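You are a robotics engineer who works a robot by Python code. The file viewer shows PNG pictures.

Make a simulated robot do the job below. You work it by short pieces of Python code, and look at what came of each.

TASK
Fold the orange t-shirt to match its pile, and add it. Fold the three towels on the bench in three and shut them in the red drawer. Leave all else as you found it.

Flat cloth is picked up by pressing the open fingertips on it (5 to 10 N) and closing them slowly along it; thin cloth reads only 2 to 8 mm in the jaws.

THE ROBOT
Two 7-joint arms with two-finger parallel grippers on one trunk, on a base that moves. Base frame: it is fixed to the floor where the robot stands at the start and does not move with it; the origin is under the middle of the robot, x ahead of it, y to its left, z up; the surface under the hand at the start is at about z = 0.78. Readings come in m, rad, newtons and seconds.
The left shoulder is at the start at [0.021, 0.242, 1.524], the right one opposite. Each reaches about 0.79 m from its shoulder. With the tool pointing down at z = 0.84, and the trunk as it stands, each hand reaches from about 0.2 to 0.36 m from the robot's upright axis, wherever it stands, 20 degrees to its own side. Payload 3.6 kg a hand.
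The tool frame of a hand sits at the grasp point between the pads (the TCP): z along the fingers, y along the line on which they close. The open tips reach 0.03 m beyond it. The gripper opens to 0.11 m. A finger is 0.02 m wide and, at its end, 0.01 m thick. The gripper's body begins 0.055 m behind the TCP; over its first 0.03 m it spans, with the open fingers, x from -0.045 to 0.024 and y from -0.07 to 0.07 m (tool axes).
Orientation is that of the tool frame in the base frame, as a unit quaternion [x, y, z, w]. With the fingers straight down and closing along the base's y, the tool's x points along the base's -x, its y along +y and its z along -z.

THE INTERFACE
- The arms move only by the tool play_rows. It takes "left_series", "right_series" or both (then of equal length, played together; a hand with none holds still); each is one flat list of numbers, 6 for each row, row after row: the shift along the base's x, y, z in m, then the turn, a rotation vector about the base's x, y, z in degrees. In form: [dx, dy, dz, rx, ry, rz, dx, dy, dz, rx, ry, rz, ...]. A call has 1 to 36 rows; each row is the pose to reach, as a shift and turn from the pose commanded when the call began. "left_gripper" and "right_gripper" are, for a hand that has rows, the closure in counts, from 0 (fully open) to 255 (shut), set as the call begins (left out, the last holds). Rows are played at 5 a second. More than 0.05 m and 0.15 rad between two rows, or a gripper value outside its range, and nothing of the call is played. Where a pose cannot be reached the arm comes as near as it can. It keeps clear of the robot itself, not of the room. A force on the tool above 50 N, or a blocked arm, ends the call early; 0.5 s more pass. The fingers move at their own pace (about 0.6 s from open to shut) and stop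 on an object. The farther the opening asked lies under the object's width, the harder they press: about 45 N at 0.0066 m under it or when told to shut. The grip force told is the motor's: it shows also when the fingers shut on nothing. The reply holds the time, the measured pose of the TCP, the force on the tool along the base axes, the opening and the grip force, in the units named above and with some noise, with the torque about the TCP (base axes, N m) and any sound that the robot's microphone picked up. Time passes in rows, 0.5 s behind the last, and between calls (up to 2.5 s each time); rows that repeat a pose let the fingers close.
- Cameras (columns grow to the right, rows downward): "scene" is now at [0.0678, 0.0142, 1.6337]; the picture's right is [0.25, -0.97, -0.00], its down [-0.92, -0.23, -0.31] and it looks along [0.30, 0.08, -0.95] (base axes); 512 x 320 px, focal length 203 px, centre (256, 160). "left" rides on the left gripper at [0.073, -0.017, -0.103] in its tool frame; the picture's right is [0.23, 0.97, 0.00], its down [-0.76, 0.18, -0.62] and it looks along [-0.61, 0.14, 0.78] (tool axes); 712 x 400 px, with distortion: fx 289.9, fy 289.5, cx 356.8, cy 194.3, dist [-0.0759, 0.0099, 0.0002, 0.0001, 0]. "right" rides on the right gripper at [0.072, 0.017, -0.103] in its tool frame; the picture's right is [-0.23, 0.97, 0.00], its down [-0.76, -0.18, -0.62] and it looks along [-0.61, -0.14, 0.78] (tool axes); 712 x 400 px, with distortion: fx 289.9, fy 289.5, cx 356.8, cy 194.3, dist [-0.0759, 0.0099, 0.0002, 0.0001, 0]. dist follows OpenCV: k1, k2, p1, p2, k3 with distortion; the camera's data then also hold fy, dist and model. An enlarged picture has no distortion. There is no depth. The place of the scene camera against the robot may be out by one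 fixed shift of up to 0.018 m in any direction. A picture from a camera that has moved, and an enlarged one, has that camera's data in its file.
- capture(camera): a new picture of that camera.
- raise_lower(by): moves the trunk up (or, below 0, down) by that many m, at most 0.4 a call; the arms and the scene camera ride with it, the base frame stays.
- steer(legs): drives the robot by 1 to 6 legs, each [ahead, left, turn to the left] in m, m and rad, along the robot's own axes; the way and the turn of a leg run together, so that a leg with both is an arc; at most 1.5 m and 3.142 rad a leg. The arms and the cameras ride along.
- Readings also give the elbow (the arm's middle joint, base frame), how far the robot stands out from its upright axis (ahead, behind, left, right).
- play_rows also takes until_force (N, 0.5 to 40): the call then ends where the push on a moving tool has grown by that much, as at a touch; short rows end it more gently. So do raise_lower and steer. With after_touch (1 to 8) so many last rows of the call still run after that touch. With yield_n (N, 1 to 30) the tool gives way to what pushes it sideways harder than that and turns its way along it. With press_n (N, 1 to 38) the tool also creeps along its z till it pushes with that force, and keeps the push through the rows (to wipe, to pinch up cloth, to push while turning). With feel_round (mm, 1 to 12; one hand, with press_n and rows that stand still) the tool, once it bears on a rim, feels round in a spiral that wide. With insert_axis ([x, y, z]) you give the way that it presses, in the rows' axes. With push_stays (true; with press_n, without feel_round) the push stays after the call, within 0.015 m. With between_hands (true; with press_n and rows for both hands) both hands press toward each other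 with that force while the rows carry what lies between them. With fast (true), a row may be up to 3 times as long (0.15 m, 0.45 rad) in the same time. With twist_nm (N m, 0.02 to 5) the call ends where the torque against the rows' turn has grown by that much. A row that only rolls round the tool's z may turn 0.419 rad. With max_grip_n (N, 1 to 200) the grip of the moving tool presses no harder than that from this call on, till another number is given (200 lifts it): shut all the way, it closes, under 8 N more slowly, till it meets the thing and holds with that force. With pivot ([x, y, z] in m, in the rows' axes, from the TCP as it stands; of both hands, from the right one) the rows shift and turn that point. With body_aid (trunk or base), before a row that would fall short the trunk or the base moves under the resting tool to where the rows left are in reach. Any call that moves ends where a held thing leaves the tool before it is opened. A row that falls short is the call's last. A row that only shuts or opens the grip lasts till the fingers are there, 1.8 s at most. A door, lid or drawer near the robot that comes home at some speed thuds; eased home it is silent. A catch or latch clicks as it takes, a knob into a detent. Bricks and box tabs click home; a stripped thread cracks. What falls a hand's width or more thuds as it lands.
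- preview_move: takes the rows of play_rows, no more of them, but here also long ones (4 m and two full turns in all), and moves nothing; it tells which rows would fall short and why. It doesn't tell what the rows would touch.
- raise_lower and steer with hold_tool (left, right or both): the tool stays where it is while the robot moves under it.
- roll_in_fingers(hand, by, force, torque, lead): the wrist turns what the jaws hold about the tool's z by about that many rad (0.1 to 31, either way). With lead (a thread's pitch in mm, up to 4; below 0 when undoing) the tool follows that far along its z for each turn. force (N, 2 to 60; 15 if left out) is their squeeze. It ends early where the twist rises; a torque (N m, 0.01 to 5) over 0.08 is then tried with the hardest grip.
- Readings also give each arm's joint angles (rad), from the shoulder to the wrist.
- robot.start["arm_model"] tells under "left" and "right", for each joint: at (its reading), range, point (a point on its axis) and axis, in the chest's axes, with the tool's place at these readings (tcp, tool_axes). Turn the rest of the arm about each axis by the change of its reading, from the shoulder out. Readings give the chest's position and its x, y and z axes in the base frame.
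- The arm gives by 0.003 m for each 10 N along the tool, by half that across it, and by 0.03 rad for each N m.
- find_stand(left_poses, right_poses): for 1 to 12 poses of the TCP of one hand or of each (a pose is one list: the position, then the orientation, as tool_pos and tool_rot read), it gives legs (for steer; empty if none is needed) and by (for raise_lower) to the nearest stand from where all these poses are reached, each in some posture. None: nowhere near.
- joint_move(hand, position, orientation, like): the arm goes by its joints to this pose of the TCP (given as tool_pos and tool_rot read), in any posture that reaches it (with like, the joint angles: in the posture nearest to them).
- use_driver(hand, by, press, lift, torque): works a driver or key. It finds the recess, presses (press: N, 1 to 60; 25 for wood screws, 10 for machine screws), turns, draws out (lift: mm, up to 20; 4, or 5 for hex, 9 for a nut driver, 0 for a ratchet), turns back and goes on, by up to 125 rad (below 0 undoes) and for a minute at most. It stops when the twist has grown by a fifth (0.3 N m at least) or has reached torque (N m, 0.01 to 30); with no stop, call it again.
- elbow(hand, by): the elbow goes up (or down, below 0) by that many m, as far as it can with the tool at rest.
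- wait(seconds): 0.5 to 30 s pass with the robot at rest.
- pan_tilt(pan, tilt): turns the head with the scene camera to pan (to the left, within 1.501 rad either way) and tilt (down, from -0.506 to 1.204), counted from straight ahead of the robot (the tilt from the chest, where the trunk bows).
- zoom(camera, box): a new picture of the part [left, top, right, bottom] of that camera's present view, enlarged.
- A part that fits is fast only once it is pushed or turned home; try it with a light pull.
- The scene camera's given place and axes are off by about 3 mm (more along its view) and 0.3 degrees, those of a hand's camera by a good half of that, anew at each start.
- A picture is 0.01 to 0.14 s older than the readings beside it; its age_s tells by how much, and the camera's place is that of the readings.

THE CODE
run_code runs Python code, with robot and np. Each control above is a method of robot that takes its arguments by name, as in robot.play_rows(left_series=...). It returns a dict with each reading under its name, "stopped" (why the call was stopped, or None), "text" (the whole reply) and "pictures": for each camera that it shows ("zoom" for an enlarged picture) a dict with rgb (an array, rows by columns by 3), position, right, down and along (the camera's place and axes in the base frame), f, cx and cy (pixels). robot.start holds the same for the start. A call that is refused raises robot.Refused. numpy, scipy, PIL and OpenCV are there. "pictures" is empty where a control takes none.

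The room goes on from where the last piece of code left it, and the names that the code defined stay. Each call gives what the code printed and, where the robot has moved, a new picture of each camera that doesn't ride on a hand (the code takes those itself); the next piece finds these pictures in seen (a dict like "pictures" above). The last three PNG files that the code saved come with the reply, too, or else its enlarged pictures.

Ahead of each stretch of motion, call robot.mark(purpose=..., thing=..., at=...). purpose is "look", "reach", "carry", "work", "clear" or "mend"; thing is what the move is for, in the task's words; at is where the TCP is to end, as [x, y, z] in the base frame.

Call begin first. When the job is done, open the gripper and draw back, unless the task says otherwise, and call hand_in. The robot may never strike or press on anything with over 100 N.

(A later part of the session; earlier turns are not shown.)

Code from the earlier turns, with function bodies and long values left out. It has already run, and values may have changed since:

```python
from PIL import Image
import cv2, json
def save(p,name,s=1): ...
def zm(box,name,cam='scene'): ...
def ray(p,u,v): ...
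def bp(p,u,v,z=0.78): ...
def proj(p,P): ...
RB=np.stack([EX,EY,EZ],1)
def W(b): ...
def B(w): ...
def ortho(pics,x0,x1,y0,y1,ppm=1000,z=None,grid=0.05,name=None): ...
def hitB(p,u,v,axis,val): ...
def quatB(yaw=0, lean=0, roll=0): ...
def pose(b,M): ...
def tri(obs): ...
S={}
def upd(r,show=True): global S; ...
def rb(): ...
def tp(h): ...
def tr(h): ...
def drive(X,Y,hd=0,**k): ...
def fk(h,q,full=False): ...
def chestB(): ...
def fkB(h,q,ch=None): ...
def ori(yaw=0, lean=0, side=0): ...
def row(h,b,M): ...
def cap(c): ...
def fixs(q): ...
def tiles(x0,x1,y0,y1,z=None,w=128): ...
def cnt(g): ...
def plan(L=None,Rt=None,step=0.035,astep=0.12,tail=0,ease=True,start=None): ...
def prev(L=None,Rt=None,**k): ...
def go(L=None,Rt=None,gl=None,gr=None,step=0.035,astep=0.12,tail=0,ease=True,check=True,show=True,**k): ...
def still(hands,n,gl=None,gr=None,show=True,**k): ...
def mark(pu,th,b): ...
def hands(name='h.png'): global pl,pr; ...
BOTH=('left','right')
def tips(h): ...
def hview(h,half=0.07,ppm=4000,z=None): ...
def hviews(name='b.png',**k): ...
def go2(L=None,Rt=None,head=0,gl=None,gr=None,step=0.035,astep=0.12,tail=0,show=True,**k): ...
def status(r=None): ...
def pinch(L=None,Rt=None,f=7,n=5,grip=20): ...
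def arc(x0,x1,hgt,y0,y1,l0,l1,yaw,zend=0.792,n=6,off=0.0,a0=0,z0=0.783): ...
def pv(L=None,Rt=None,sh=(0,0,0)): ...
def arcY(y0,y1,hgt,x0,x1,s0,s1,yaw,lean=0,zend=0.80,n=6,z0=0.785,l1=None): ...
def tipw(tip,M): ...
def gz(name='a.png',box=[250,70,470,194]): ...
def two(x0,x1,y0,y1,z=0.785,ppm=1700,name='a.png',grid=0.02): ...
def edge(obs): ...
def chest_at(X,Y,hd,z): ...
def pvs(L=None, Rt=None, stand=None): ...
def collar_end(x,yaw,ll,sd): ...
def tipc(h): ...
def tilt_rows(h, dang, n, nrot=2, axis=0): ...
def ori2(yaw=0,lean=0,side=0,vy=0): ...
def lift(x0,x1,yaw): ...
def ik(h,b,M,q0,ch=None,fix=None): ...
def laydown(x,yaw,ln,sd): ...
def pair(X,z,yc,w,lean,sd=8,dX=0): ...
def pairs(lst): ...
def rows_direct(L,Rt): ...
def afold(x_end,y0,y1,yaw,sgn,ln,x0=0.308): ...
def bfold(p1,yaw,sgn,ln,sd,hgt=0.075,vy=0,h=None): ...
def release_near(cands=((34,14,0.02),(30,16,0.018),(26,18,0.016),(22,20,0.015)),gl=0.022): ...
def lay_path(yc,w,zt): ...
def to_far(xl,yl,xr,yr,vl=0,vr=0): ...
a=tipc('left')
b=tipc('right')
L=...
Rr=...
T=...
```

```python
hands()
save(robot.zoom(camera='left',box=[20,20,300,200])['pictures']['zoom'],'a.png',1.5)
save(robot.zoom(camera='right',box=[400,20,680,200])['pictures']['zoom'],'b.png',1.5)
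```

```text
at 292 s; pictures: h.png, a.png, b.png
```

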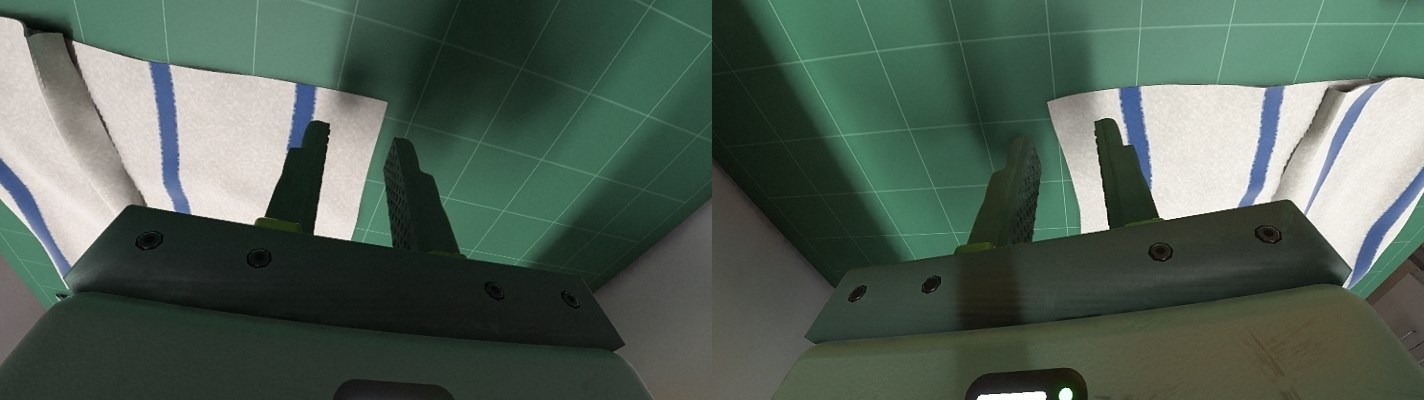

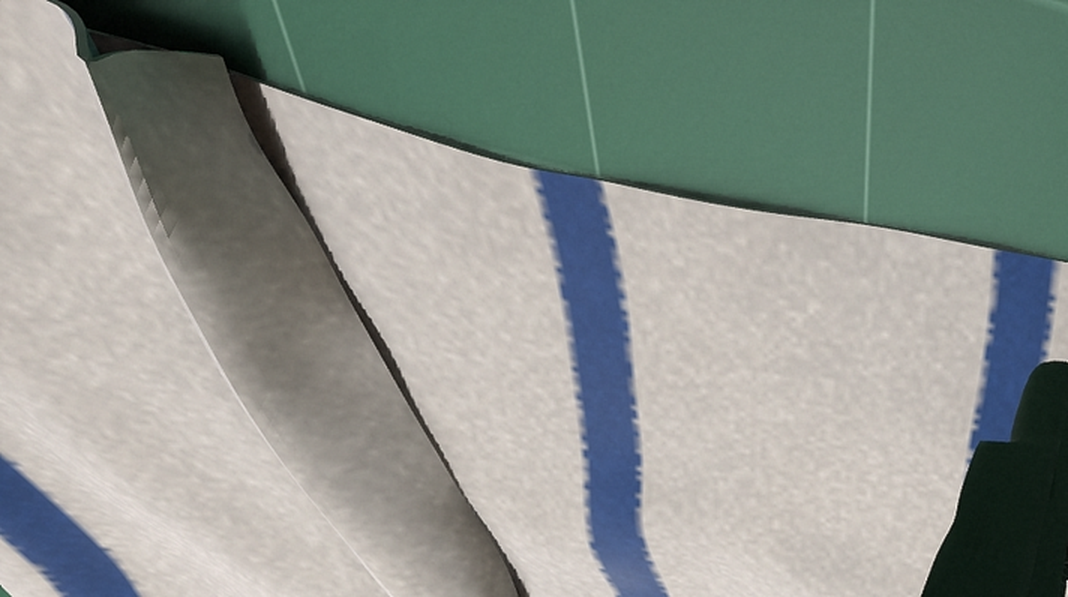

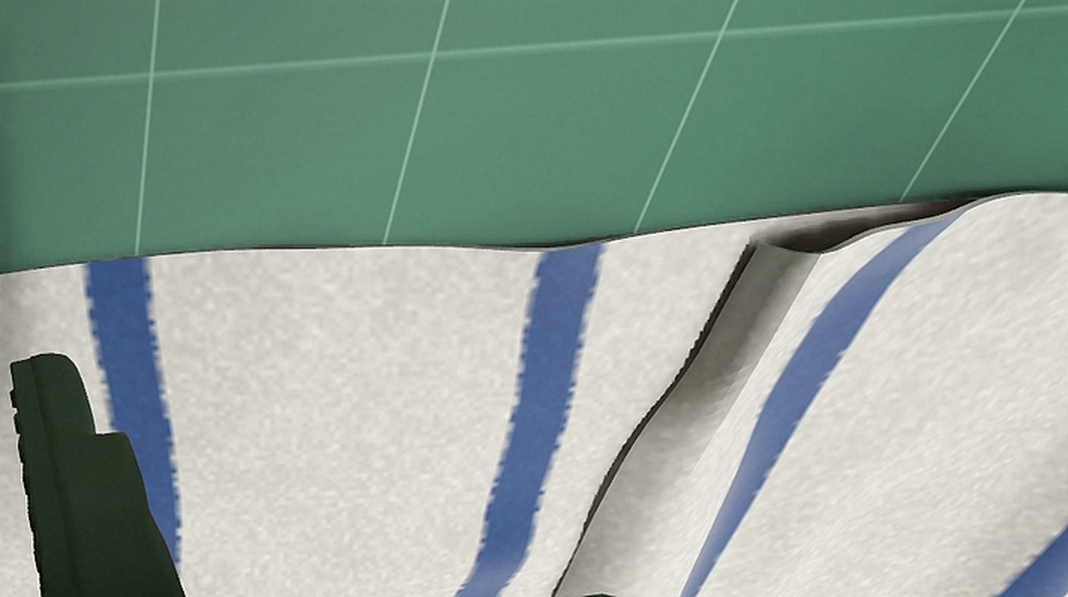

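```python
pinch([tipw([0.680,1.009,0.786],ori2(-90,0,0,2))],[tipw([0.6995,0.758,0.786],ori2(90,0,0,10))],n=4,grip=25)
if min(S['left_finger_gap'],S['right_finger_gap'])>0.0012:
    L=bfold([0.426,1.005,0.802],-90,-1,48,10,vy=1,h='left');Rr=bfold([0.435,0.754,0.802],90,1,48,10,vy=4,h='right')
    mark('work','white striped towel',L[-1][0])
    go(L,Rr,step=0.024)
hands()
T=tiles(0.3,0.8,0.65,1.1,w=110)
ortho(T,0.33,0.7,0.65,1.1,ppm=2000,z=0.79,name='a.png');
```

```text
pressed [(array([0.6802, 1.009 , 0.8133]), [2.0, 0.4, 7.6]), (array([0.6989, 0.7579, 0.8119]), [-0.7, -0.9, 8.6])]
t=297.1 robot [0.108 0.884 0.003] chest [0.151 0.886 1.21 ] bow 7.2 out [0.65, 0.33, 0.36, 0.34]
  L [0.6784 1.0087 0.8133] z [-0. -0. -1.] y [ 1.    0.03 -0.  ] F [-2.7 -0.4  7.3] gap 0.0025 g 27.5 elb [0.46 1.17 1.11] q [ 1.38  0.24 -1.72  0.95  1.86 -1.44 -0.37]
  R [0.6984 0.7584 0.8119] z [-0. -0. -1.] y [-0.98 -0.18  0.  ] F [-2.6 -1.5  7.3] gap 0.0019 g 28.1 elb [0.46 0.62 1.09] q [ 1.3   0.17 -1.5   0.77  1.74 -1.54 -0.67]
t=300.8 robot [0.108 0.884 0.003] chest [0.153 0.886 1.209] bow 7.4 out [0.34, 0.33, 0.48, 0.53]
  L [0.4045 1.0097 0.8191] z [ 0.74 -0.16 -0.66] y [0.67 0.02 0.74] F [ 0.6 -2.5 -0.5] gap 0.0025 g 27.9 elb [0.37 1.29 1.03] q [ 1.05  0.63 -2.21  2.33  0.27 -1.96  1.12]
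  R [0.4123 0.7471 0.8195] z [ 0.72  0.23 -0.65] y [-0.67 -0.04 -0.75] F [-0.1 -1.2  0.9] gap 0.0019 g 27.2 elb [0.31 0.43 1.03] q [ 0.83  0.85 -1.94  2.34  0.01 -1.59  0.7 ]
at 301 s; pictures: scene, h.png, a.png
```

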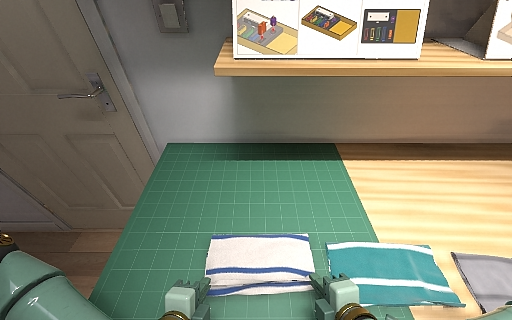

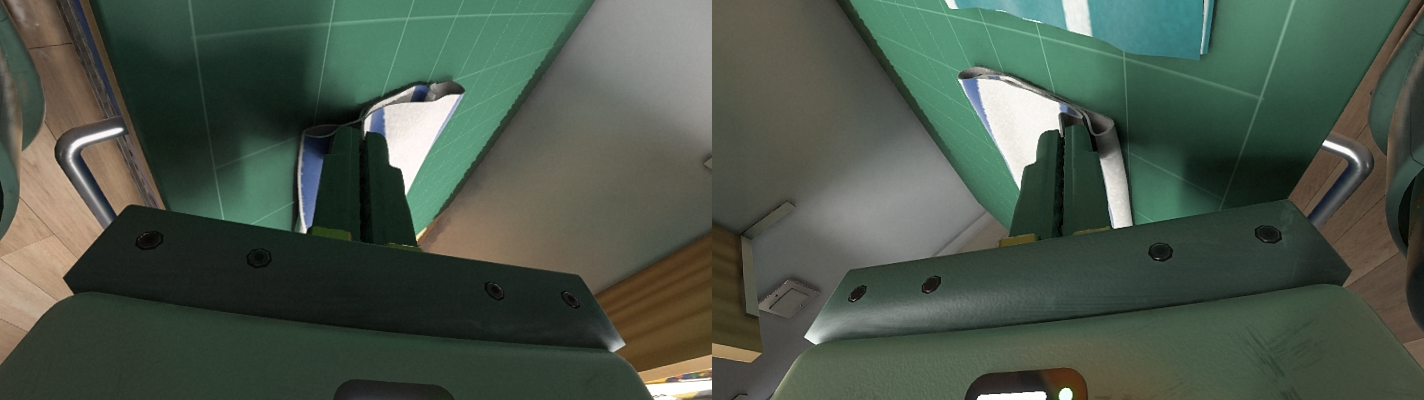

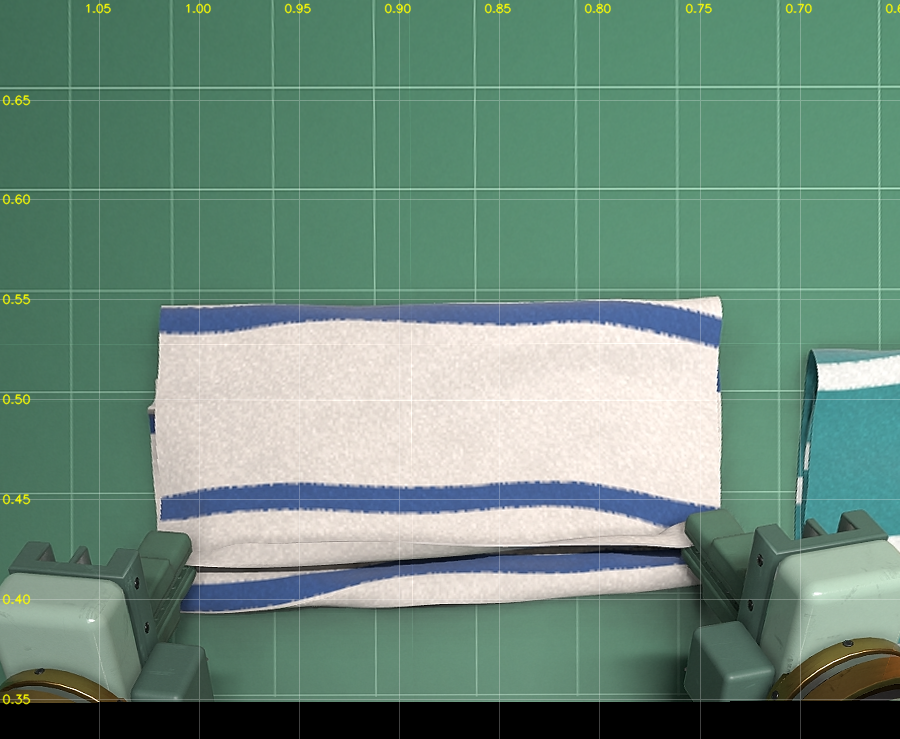

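```python
go([tipw(tipc('left')+[-0.008,0,0.001],tr('left'))],[tipw(tipc('right')+[-0.005,0,0.001],tr('right'))],show=False)
mark('clear','white striped towel',[0.42,1.0,0.9])
if release_near(cands=((32,15,0.022),(26,18,0.02),(22,20,0.017),(18,20,0.014))):
    T=tiles(0.3,0.8,0.65,1.1,w=110)
    ortho(T,0.33,0.7,0.65,1.1,ppm=1600,z=0.79,name='a.png');
    hands()
```

```text
32 15 0.022
preview 9 rows: left hand would fall short: row 4, 5 (row 4: joint 4 at its end (1 is at the shoulder); short by 0.005 m and 0.035 rad; another posture of the arm reaches the last pose; with body_aid the robot looks for a place from which the rows are in reach)
26 18 0.02
preview 10 rows: every row is in reach
t=304.8 robot [0.108 0.884 0.003] chest [0.153 0.886 1.209] bow 7.4 out [0.4, 0.33, 0.49, 0.5]
  L [0.4193 1.0093 0.8946] z [-0.   -0.13 -0.99] y [ 1.  0. -0.] F [ 0.   0.2 -0.7] gap 0.0223 g 0.0 elb [0.43 1.3  1.19] q [ 1.7   0.67 -2.07  2.33  1.55 -1.28  0.52]
  R [0.4312 0.7691 0.8949] z [ 0.    0.14 -0.99] y [-1.  0. -0.] F [ 0.5 -0.7  0.6] gap 0.0217 g 0.1 elb [0.41 0.46 1.13] q [ 1.42  0.73 -1.75  2.29  1.62 -1.55  0.49]
at 305 s; pictures: scene, a.png, h.png
```

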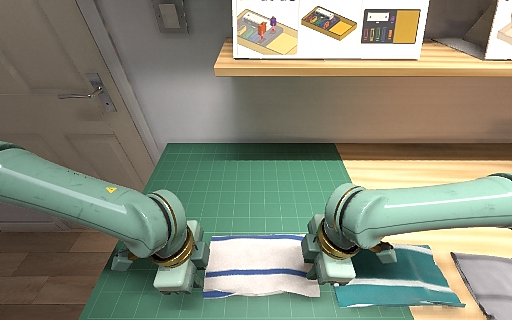

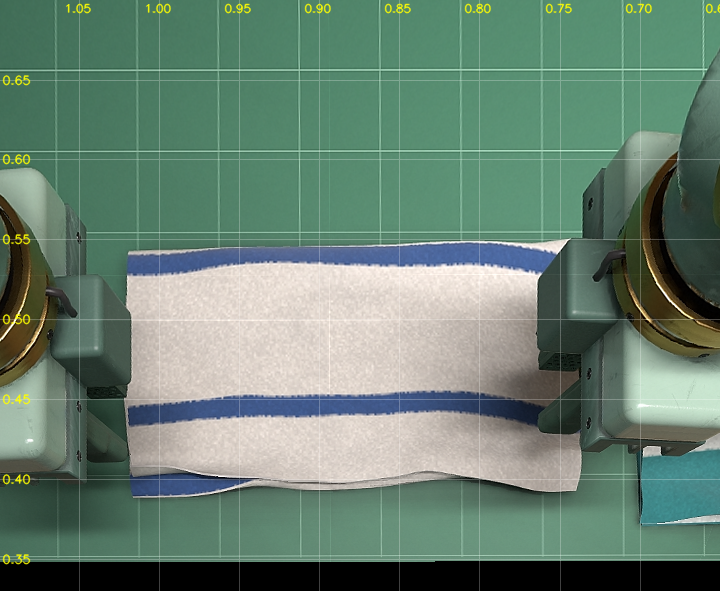

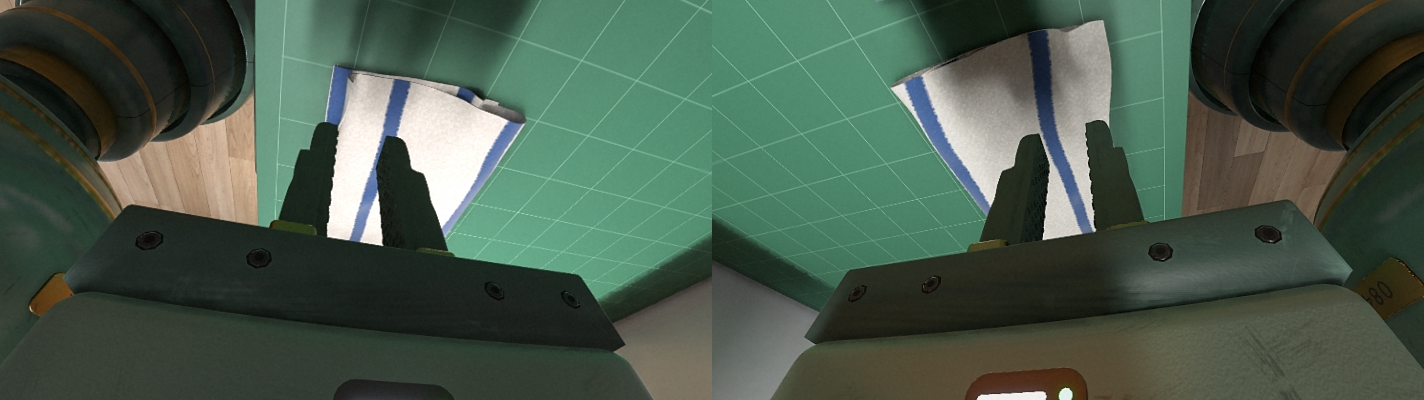

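```python
mark('reach','red drawer',[0.305,0.10,0.686])
drive(-0.21,0.38,0)
hands()
sc=fixs(cap('scene'))
z=fixs(robot.zoom(camera='scene',box=[230,170,450,308])['pictures']['zoom']);save(z,'a.png',2.5)
```

```text
t=309.1 robot [-0.206  0.384 -0.002] chest [-0.161  0.385  1.209] bow 7.4 out [0.4, 0.3, 0.49, 0.5]
  L [0.1063 0.5072 0.8947] z [-0.   -0.13 -0.99] y [ 1. -0. -0.] F [-0.8  0.2 -0.2] gap 0.0223 g 0.1 elb [0.12 0.8  1.19] q [ 1.7   0.67 -2.07  2.33  1.54 -1.28  0.52]
  R [0.1167 0.2676 0.8946] z [ 0.    0.14 -0.99] y [-1.  0. -0.] F [ 0.4 -0.3  0.1] gap 0.0217 g 0.1 elb [ 0.1  -0.04  1.13] q [ 1.42  0.73 -1.75  2.29  1.62 -1.55  0.5 ]
at 309 s; pictures: scene, h.png, a.png
```

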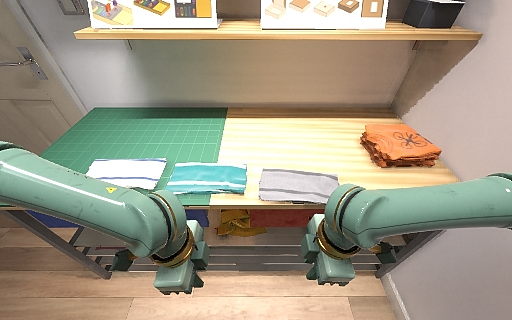

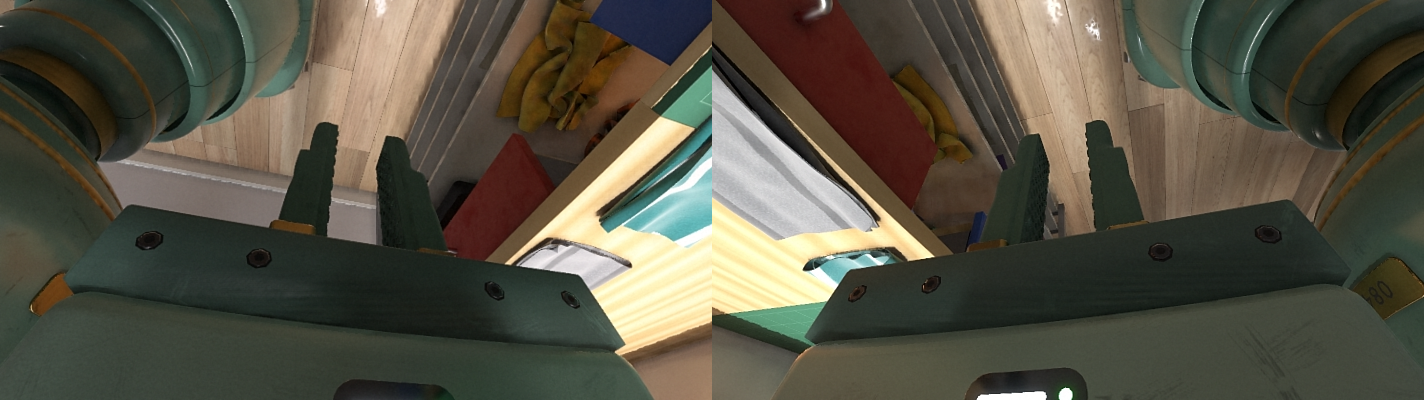

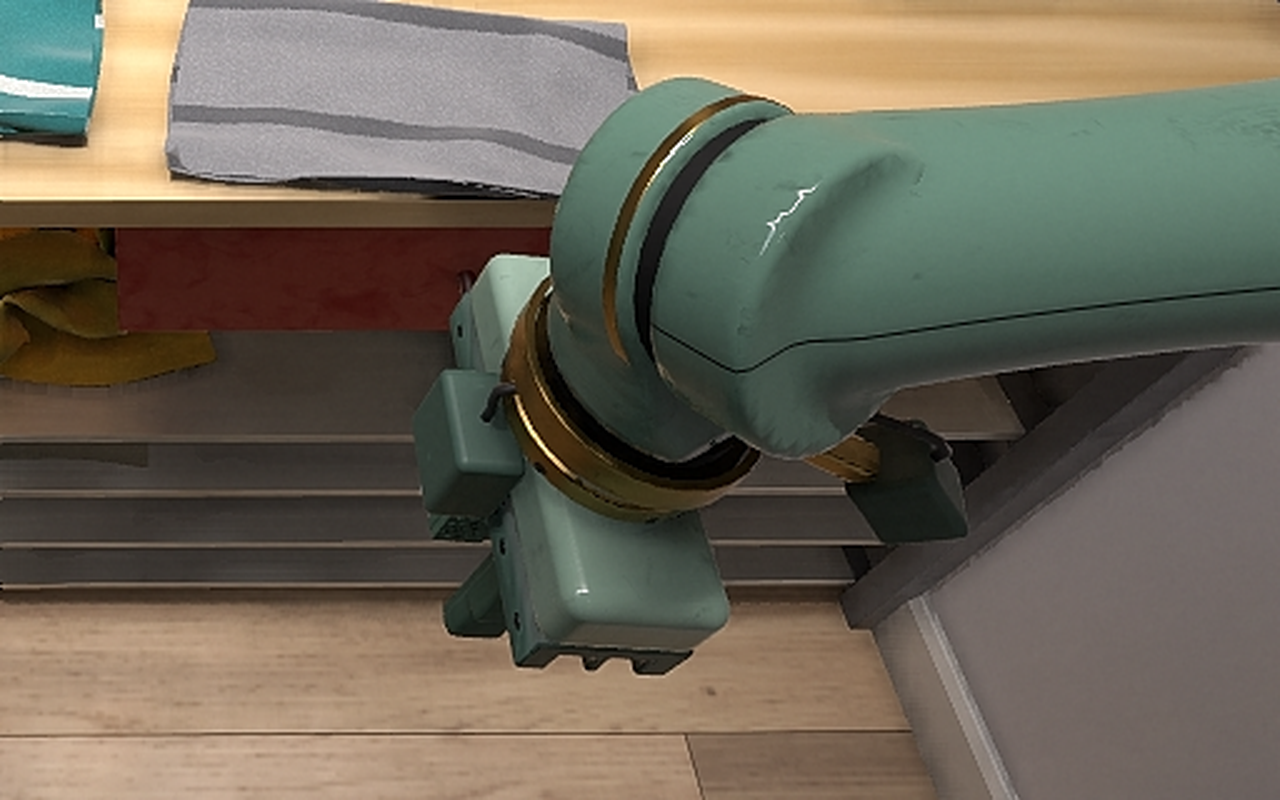

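```python
MH=ori(90,62,0);ax=(RB.T@MH.as_matrix())[:,2]
bar=np.array([0.314,0.105,0.681])
g=bar-0.016*ax
Rr=[([0.16,0.17,0.80],ori(90,32,3)),(g-0.06*ax,MH)]
prev(None,Rr+[(g,MH),(g-[0.33,0,0],MH)])
go(None,Rr,gr=0.034)
pr=cap('right');sc=fixs(cap('scene'))
z=fixs(robot.zoom(camera='scene',box=[270,190,400,270])['pictures']['zoom'])
ims=[]
for q in (pr,z):
    im=q['rgb'].copy()
    for y in (0.015,0.06,0.105,0.15,0.19):
        u,v=proj(q,W([0.314,y,0.681]));cv2.circle(im,(int(u),int(v)),3,(0,255,0),1)
    ims.append(cv2.resize(im,(712,int(712*im.shape[0]/im.shape[1])))[:400])
Image.fromarray(np.hstack(ims)).save('a.png')
```

```text
preview 33 rows: every row is in reach
t=311.7 robot [-0.206  0.384 -0.004] chest [-0.161  0.384  1.209] bow 7.4 out [0.49, 0.3, 0.49, 0.53]
  L [0.106  0.5069 0.895 ] z [ 0.   -0.13 -0.99] y [ 1. -0.  0.] F [-0.1  0.3  0.1] gap 0.0223 g 0.1 elb [0.12 0.8  1.19] q [ 1.7   0.67 -2.07  2.33  1.54 -1.28  0.52]
  R [0.2461 0.1049 0.7167] z [ 0.89  0.   -0.46] y [-0.46  0.   -0.89] F [ 0.7 -4.4  0.8] gap 0.0338 g 0.2 elb [-0.   -0.07  1.02] q [ 0.82  0.83 -1.84  1.61 -0.39 -1.18  0.98]
at 312 s; pictures: scene, a.png
```

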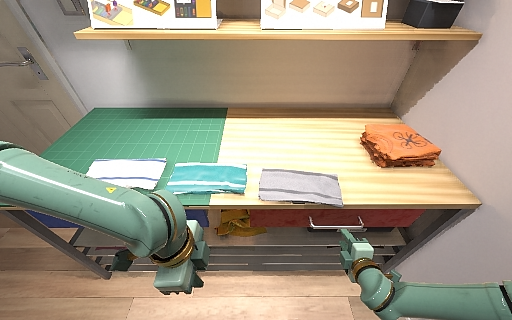

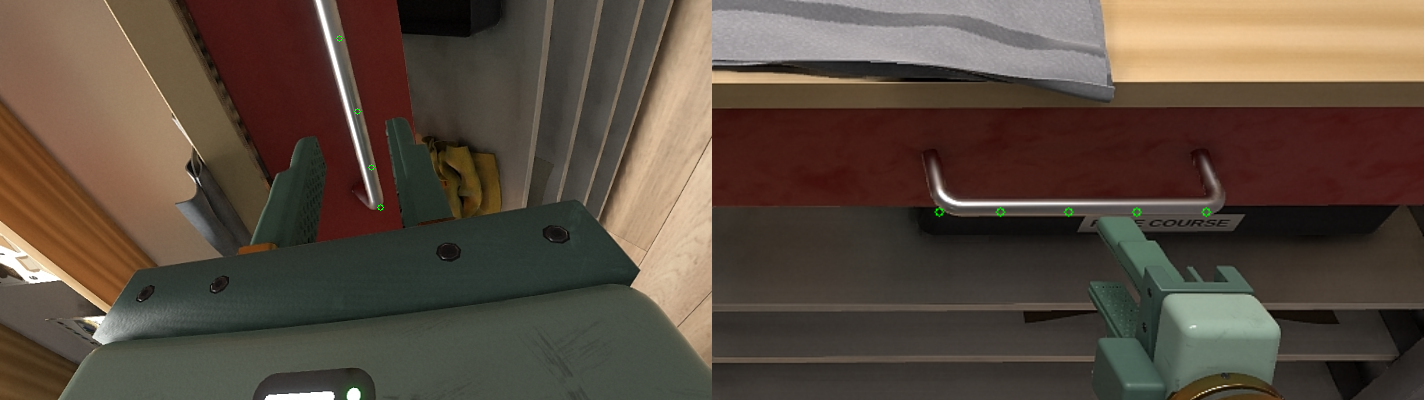

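```python
bar=np.array([0.315,0.105,0.685]);g=bar-0.016*ax
go(None,[(g,MH)],step=0.02)
still(['right'],4,gr=0,max_grip_n=45)
mark('work','red drawer',g-[0.32,0,0])
p0=tp('right').copy()
if S['right_finger_gap']>0.005:
    rows=[]
    for i in range(1,17): rows+=list(W([-0.02*i,0,0]))+[0,0,0]
    upd(robot.play_rows(right_series=[float(x) for x in rows],until_force=28,yield_n=6))
    print('pulled',p0-tp('right'))
hands()
```

```text
t=313.1 robot [-0.206  0.384 -0.004] chest [-0.161  0.384  1.21 ] bow 7.4 out [0.55, 0.3, 0.49, 0.49]
  L [0.106  0.5069 0.8949] z [ 0.   -0.13 -0.99] y [ 1. -0.  0.] F [-0.1 -0.   0.1] gap 0.0223 g 0.1 elb [0.12 0.8  1.19] q [ 1.7   0.67 -2.07  2.33  1.54 -1.28  0.52]
  R [0.3015 0.1051 0.6928] z [ 0.88  0.   -0.47] y [-0.47  0.   -0.88] F [ 0.7 -4.5  0.8] gap 0.0338 g 0.0 elb [ 0.03 -0.04  1.01] q [ 0.87  0.69 -1.86  1.34 -0.42 -1.01  1.  ]
t=314.3 robot [-0.206  0.384 -0.004] chest [-0.161  0.384  1.21 ] bow 7.4 out [0.54, 0.3, 0.49, 0.49]
  L [0.1063 0.5067 0.895 ] z [ 0.   -0.13 -0.99] y [ 1. -0.  0.] F [-0.2  0.3  0.3] gap 0.0223 g 0.0 elb [0.12 0.8  1.19] q [ 1.7   0.67 -2.07  2.33  1.54 -1.28  0.52]
  R [0.3004 0.1049 0.6905] z [ 0.88  0.   -0.48] y [-0.48 -0.   -0.88] F [-2.4 -3.9 -0.6] gap 0.0115 g 45.2 elb [ 0.03 -0.03  1.01] q [ 0.87  0.69 -1.86  1.33 -0.42 -1.01  1.  ]
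t=327.5 robot [-0.206  0.384 -0.004] chest [-0.161  0.384  1.21 ] bow 7.4 out [0.4, 0.3, 0.49, 0.54]
  L [0.1062 0.5064 0.8952] z [-0.   -0.13 -0.99] y [ 1. -0.  0.] F [-0.3  0.2  0.2] gap 0.0223 g 0.1 elb [0.12 0.8  1.19] q [ 1.7   0.67 -2.07  2.33  1.54 -1.28  0.52]
  R [-0.0155  0.1029  0.6902] z [ 0.88 -0.   -0.47] y [-0.47 -0.   -0.88] F [ 4.5 -7.2 -3.9] gap 0.0115 g 44.5 elb [-0.14 -0.09  0.99] q [ 0.18  0.91 -1.77  1.75 -0.7  -1.68  1.24]
pulled [3.15854856e-01 2.05185667e-03 3.00000000e-04]
at 328 s; pictures: scene, h.png
```

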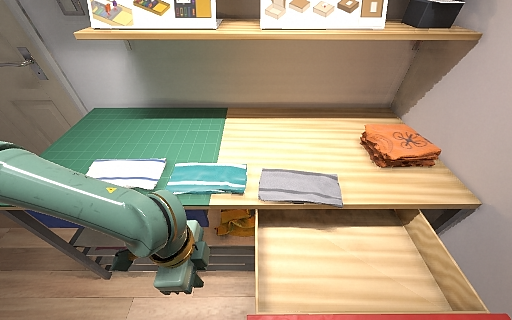

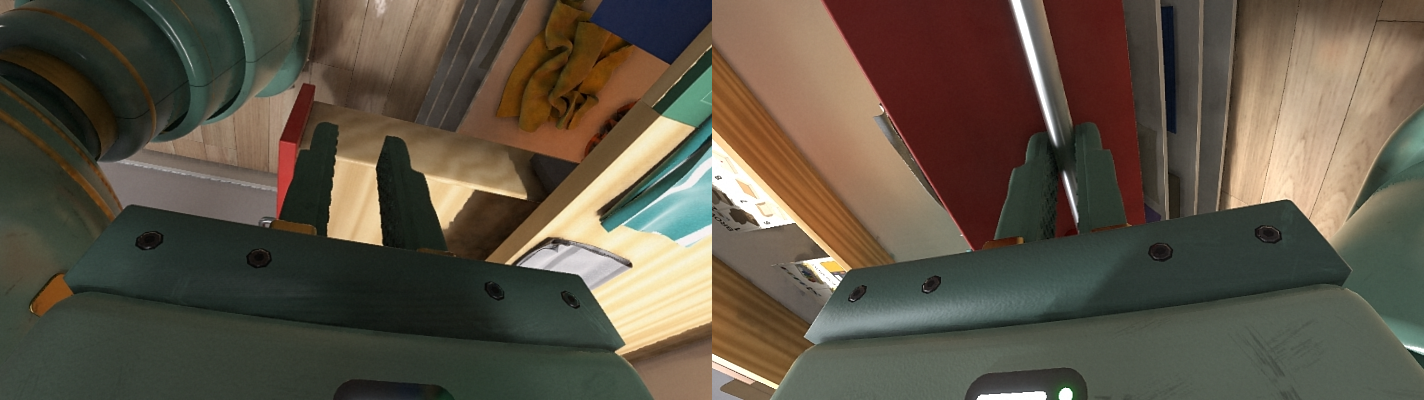

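```python
sc=fixs(cap('scene'))
zA=fixs(robot.zoom(camera='scene',box=[240,195,512,320])['pictures']['zoom']);save(zA,'a.png',2.5)
zB=robot.zoom(camera='left',box=[260,60,600,260])['pictures']['zoom'];save(zB,'b.png',1.6)
mark('reach','grey towel',[0.33,0.12,0.86])
ok=False
for yy in (0.06,0.02,-0.02):
    Rr=[(tp('right')-0.035*ax,MH),([-0.04,(0.1+yy)/2,0.77],ori(90,42,5)),([0.04,yy,0.84],ori(90,12,8)),([0.26,0.09,0.88],ori(90,0,5))]
    if prev(None,Rr): ok=True;break
if ok: go2(None,Rr,head=2,gr=0.036)
```

```text
preview 17 rows: every row is in reach
t=333.0 robot [-0.206  0.384 -0.004] chest [-0.161  0.384  1.21 ] bow 7.3 out [0.52, 0.3, 0.49, 0.56]
  L [0.1058 0.5069 0.8953] z [ 0.   -0.13 -0.99] y [ 1. -0.  0.] F [-0.4  0.1  0. ] gap 0.0223 g 0.1 elb [0.12 0.8  1.19] q [ 1.7   0.67 -2.07  2.33  1.54 -1.28  0.52]
  R [0.2571 0.0919 0.8833] z [ 0.   0.1 -1. ] y [-1.  0. -0.] F [ 0.2 -0.5  0.7] gap 0.0357 g 0.1 elb [ 0.03 -0.1   1.12] q [ 1.2   0.99 -1.34  1.76  1.83 -1.64 -0.33]
at 333 s; pictures: scene, a.png, b.png
```

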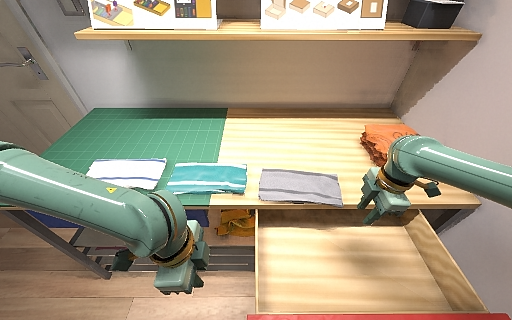

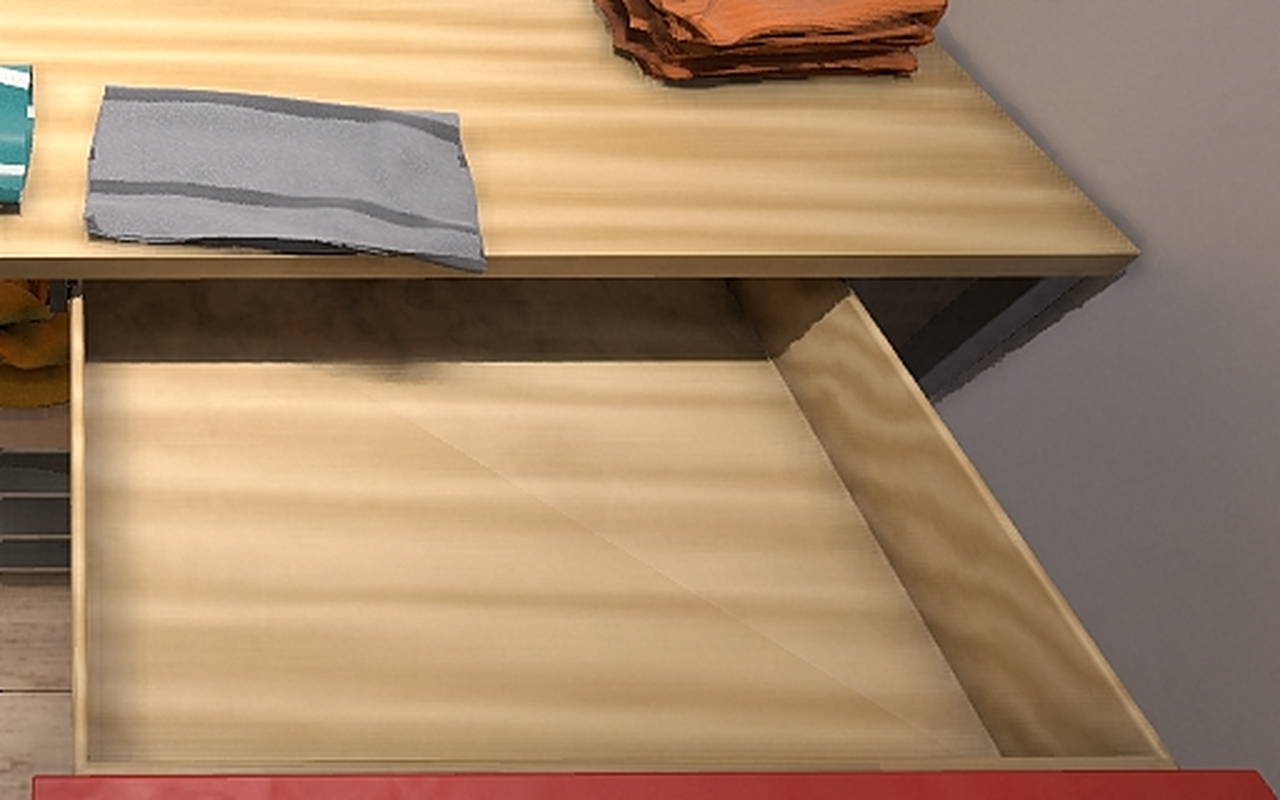

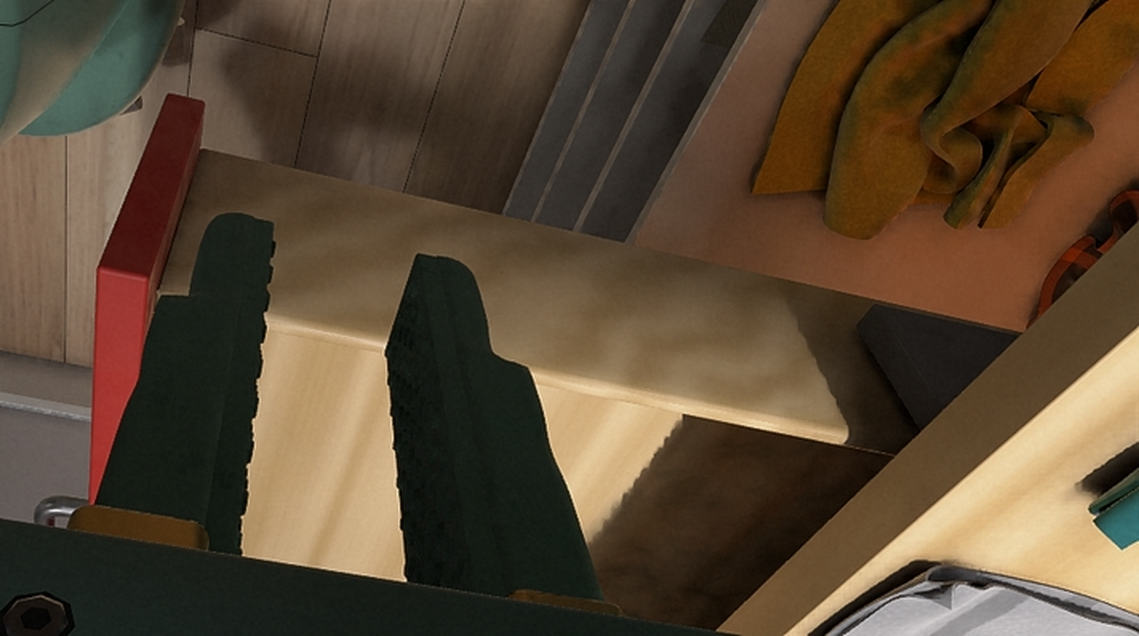

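```python
status()
p=fixs(cap('scene')); save(p,'s.png',2)
```

```text
t=333.0 robot [-0.206  0.384 -0.004] chest [-0.161  0.384  1.21 ] bow 7.3 out [0.52, 0.3, 0.49, 0.56]
  L [0.1058 0.5069 0.8953] z [ 0.   -0.13 -0.99] y [ 1. -0.  0.] F [-0.4  0.1  0. ] gap 0.0223 g 0.1 elb [0.12 0.8  1.19] q [ 1.7   0.67 -2.07  2.33  1.54 -1.28  0.52]
  R [0.2571 0.0919 0.8833] z [ 0.   0.1 -1. ] y [-1.  0. -0.] F [ 0.2 -0.5  0.7] gap 0.0357 g 0.1 elb [ 0.03 -0.1   1.12] q [ 1.2   0.99 -1.34  1.76  1.83 -1.64 -0.33]
at 333 s; pictures: s.png
```

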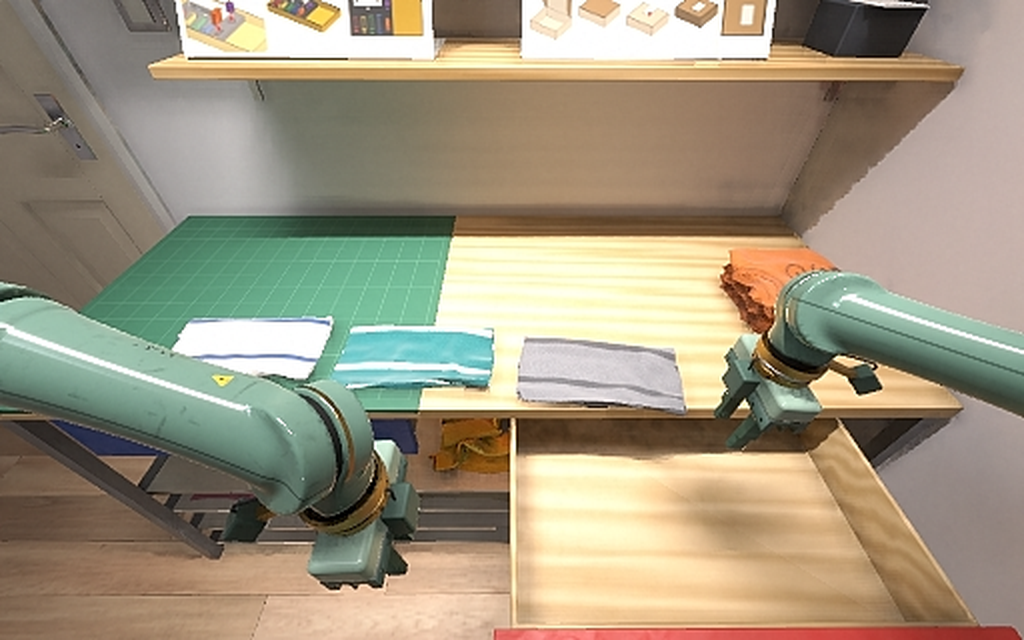

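```python
z1=fixs(robot.zoom(camera='scene',box=[240,190,512,320])['pictures']['zoom']); print(z1['rgb'].shape); save(z1,'a.png',2.5)
hands()
```

```text
(320, 512, 3)
at 333 s; pictures: a.png, h.png
```

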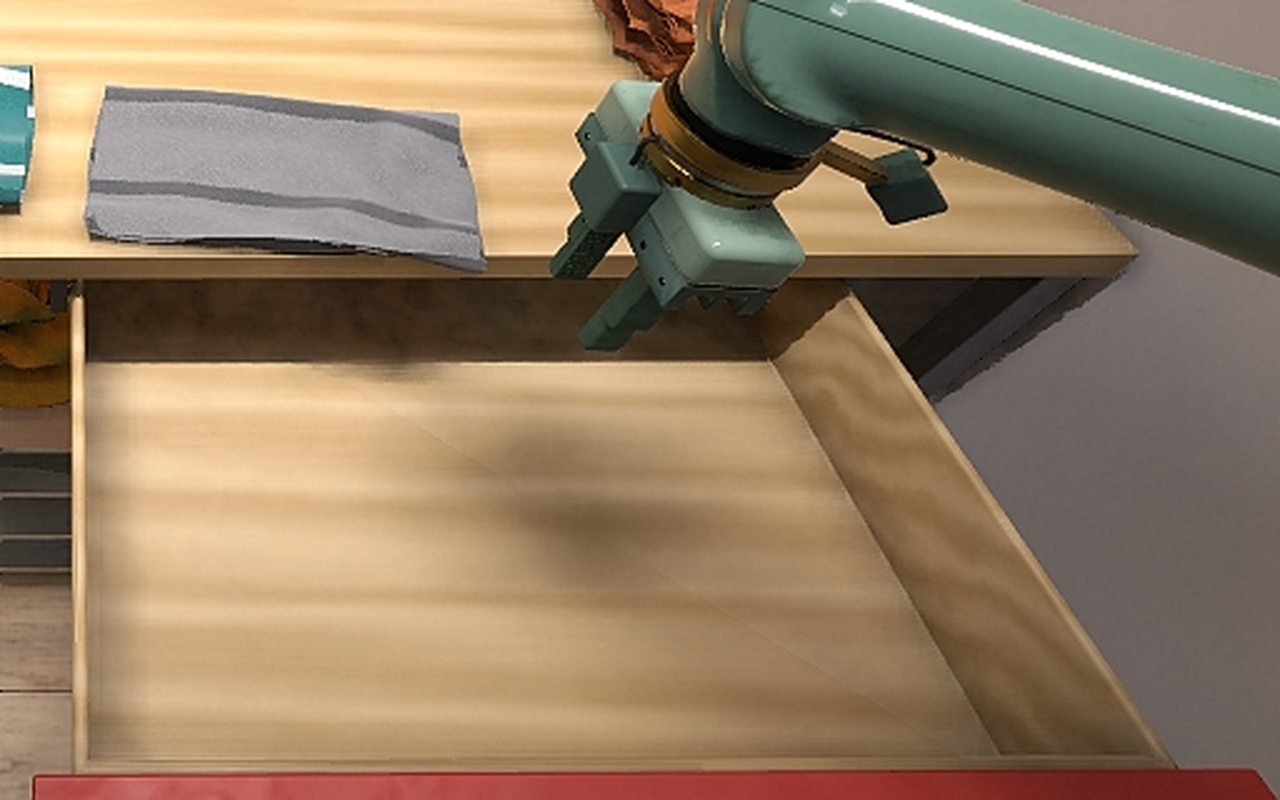

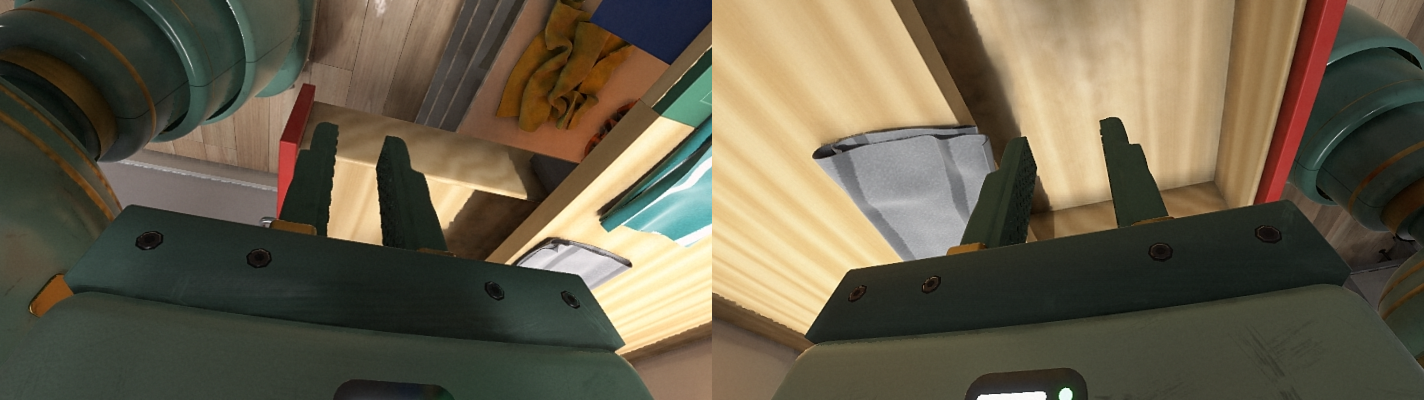

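```python
print('cam',B(z1['position']))
for zz in (0.735,0.72):
    print('left inner top',hitB(z1,86/2.5,300/2.5,2,zz),hitB(z1,88/2.5,755/2.5,2,zz))
    print('right top inner',hitB(z1,842/2.5,292/2.5,2,zz),hitB(z1,1158/2.5,755/2.5,2,zz))
    print('front inner top',hitB(z1,600/2.5,757/2.5,2,zz))
for Y in (0.385,0.39,0.395):
    print(Y,'corner',hitB(pr,502,180,1,Y),hitB(pr,330,212,1,Y))
for zz in (0.60,0.61,0.62,0.63,0.64):
    print(zz,'right floor',hitB(z1,770/2.5,357/2.5,2,zz),hitB(z1,1000/2.5,753/2.5,2,zz),'front floor line (rcam)',hitB(pr,513,20,2,zz),hitB(pr,504,178,2,zz))
zr=robot.zoom(camera='right',box=[300,0,640,240])['pictures']['zoom'];save(zr,'b.png',1.6);print(zr['rgb'].shape)
```

```text
cam [-0.05302049  0.3892486   1.3575    ]
left inner top [0.33898901 0.38081555 0.735     ] [0.06245448 0.38238059 0.735     ]
right top inner [ 0.34506225 -0.18515789  0.735     ] [ 0.06170675 -0.18676121  0.735     ]
front inner top [0.06122843 0.11038023 0.735     ]
left inner top [0.34843503 0.38061234 0.72      ] [0.06523701 0.3822151  0.72      ]
right top inner [ 0.3546546  -0.19899901  0.72      ] [ 0.06447126 -0.20064097  0.72      ]
front inner top [0.06398142 0.10366051 0.72      ]
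0.385 corner [0.06014015 0.385      0.61183867] [0.37052236 0.385      0.61428926]
0.39 corner [0.05774353 0.39       0.60693226] [0.37226325 0.39       0.60941552]
0.395 corner [0.0553469  0.395      0.60202586] [0.37400414 0.395      0.60454179]
0.6 right floor [ 0.36709032 -0.20983923  0.6       ] [ 0.08778041 -0.21017017  0.6       ] front floor line (rcam) [0.06639411 0.13048265 0.6       ] [0.05125774 0.39296386 0.6       ]
0.61 right floor [ 0.3615443  -0.20193048  0.61      ] [ 0.08592166 -0.20225705  0.61      ] front floor line (rcam) [0.07096195 0.12730904 0.61      ] [0.05622401 0.38288103 0.61      ]
0.62 right floor [ 0.35599828 -0.19402173  0.62      ] [ 0.0840629  -0.19434393  0.62      ] front floor line (rcam) [0.0755298  0.12413543 0.62      ] [0.06119029 0.3727982  0.62      ]
0.63 right floor [ 0.35045226 -0.18611298  0.63      ] [ 0.08220414 -0.18643081  0.63      ] front floor line (rcam) [0.08009765 0.12096182 0.63      ] [0.06615657 0.36271538 0.63      ]
0.64 right floor [ 0.34490625 -0.17820423  0.64      ] [ 0.08034538 -0.1785177   0.64      ] front floor line (rcam) [0.0846655  0.11778821 0.64      ] [0.07112285 0.35263255 0.64      ]
(398, 712, 3)
at 333 s; pictures: b.png
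```

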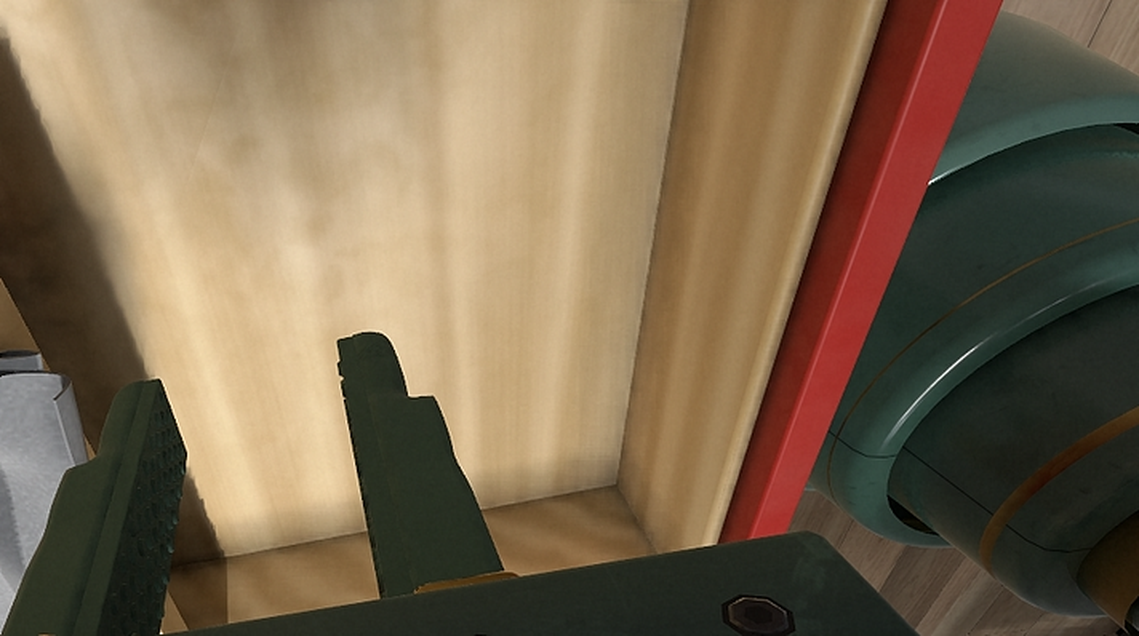

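```python
am=robot.start['arm_model']
for h in BOTH:
    print(h,{k:(v if k!='joints' else None) for k,v in am[h].items()} if isinstance(am[h],dict) else type(am[h]))
    js=am[h]['joints'] if 'joints' in am[h] else None
    if js:
        for j in js: print('  ',j)
print([k for k in S])
T=tiles(0.30,0.58,0.06,0.74,z=0.79,w=96)
ortho(T,0.30,0.58,0.06,0.74,ppm=2000,z=0.79,grid=0.02,name='a.png')
```

```text
left {'at': [0.00349, -0.06929, -0.46635, 1.16483, 0.33249, -1.42, 0.89884], 'range': [[-1.15192, 2.96706], [-0.40143, 2.56563], [-2.56563, 2.56563], [0.03491, 2.51327], [-2.86234, 2.86234], [-2.86234, 2.86234], [-3.00197, 3.00197]], 'point': [[0.0197, 0.1737, 0.0003], [0.0197, 0.2417, 0.0002], [0.02, 0.2353, -0.0931], [0.0469, 0.2071, -0.31], [0.1124, 0.1699, -0.3705], [0.2734, 0.0838, -0.4415], [0.2737, 0.0842, -0.4965]], 'axis': [[0.0, -1.0, 0.0], [1.0, 0.0, 0.0037], [-0.0037, 0.0692, 0.9976], [-0.4499, -0.891, 0.0601], [-0.822, 0.4395, 0.3623], [-0.6807, -0.5416, 0.4933], [-0.0044, -0.0071, 1.0]], 'slides': [False, False, False, False, False, False, False], 'tcp': [0.2743, 0.0852, -0.6315], 'tool_axes': [[-1.0, 0.0015, -0.0044], [0.0015, 1.0, 0.0071], [0.0044, 0.0071, -1.0]]}
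right {'at': [0.05411, -0.10228, -0.13509, 1.06186, 0.26965, -1.33343, 0.55833], 'range': [[-1.15192, 2.96706], [-0.40143, 2.56563], [-2.56563, 2.56563], [0.03491, 2.51327], [-2.86234, 2.86234], [-2.86234, 2.86234], [-3.00197, 3.00197]], 'point': [[0.0197, -0.1736, 0.0003], [0.0197, -0.2417, 0.0003], [0.0247, -0.2321, -0.0927], [0.0654, -0.2059, -0.3077], [0.1347, -0.1899, -0.3731], [0.309, -0.1572, -0.4563], [0.3091, -0.1573, -0.5113]], 'axis': [[0.0, -1.0, 0.0], [-0.9985, 0.0, -0.0544], [0.0541, 0.102, -0.9933], [0.14, -0.9857, -0.0936], [0.8897, 0.1667, -0.4249], [0.4616, -0.7338, -0.4984], [0.002, -0.0012, -1.0]], 'slides': [False, False, False, False, False, False, False], 'tcp': [0.3093, -0.1574, -0.6463], 'tool_axes': [[-1.0, -0.0025, -0.002], [-0.0025, 1.0, -0.0012], [0.002, -0.0012, -1.0]]}
['stopped', 'text', 'time', 'left_tool_pos', 'left_tool_rot', 'left_wrist_force', 'left_torque', 'left_finger_gap', 'left_gripper_force', 'left_joint angles', 'left_elbow', 'right_tool_pos', 'right_tool_rot', 'right_wrist_force', 'right_torque', 'right_finger_gap', 'right_gripper_force', 'right_joint angles', 'right_elbow', 'trunk travel left (down, up)', 'robot x, y, heading', 'stands out', 'chest position', 'chest axes', 'head pan, tilt', 'arm_model', 'right hand out of reach, approached as far as the arm can', "left joints allow a turn about the tool's z of", "right joints allow a turn about the tool's z of", 'left_mean force', 'right_mean force', 'stopped in row 3 (left hand)', 'stopped in row 1 (left hand)', 'cut short']
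at 333 s; pictures: a.png
```

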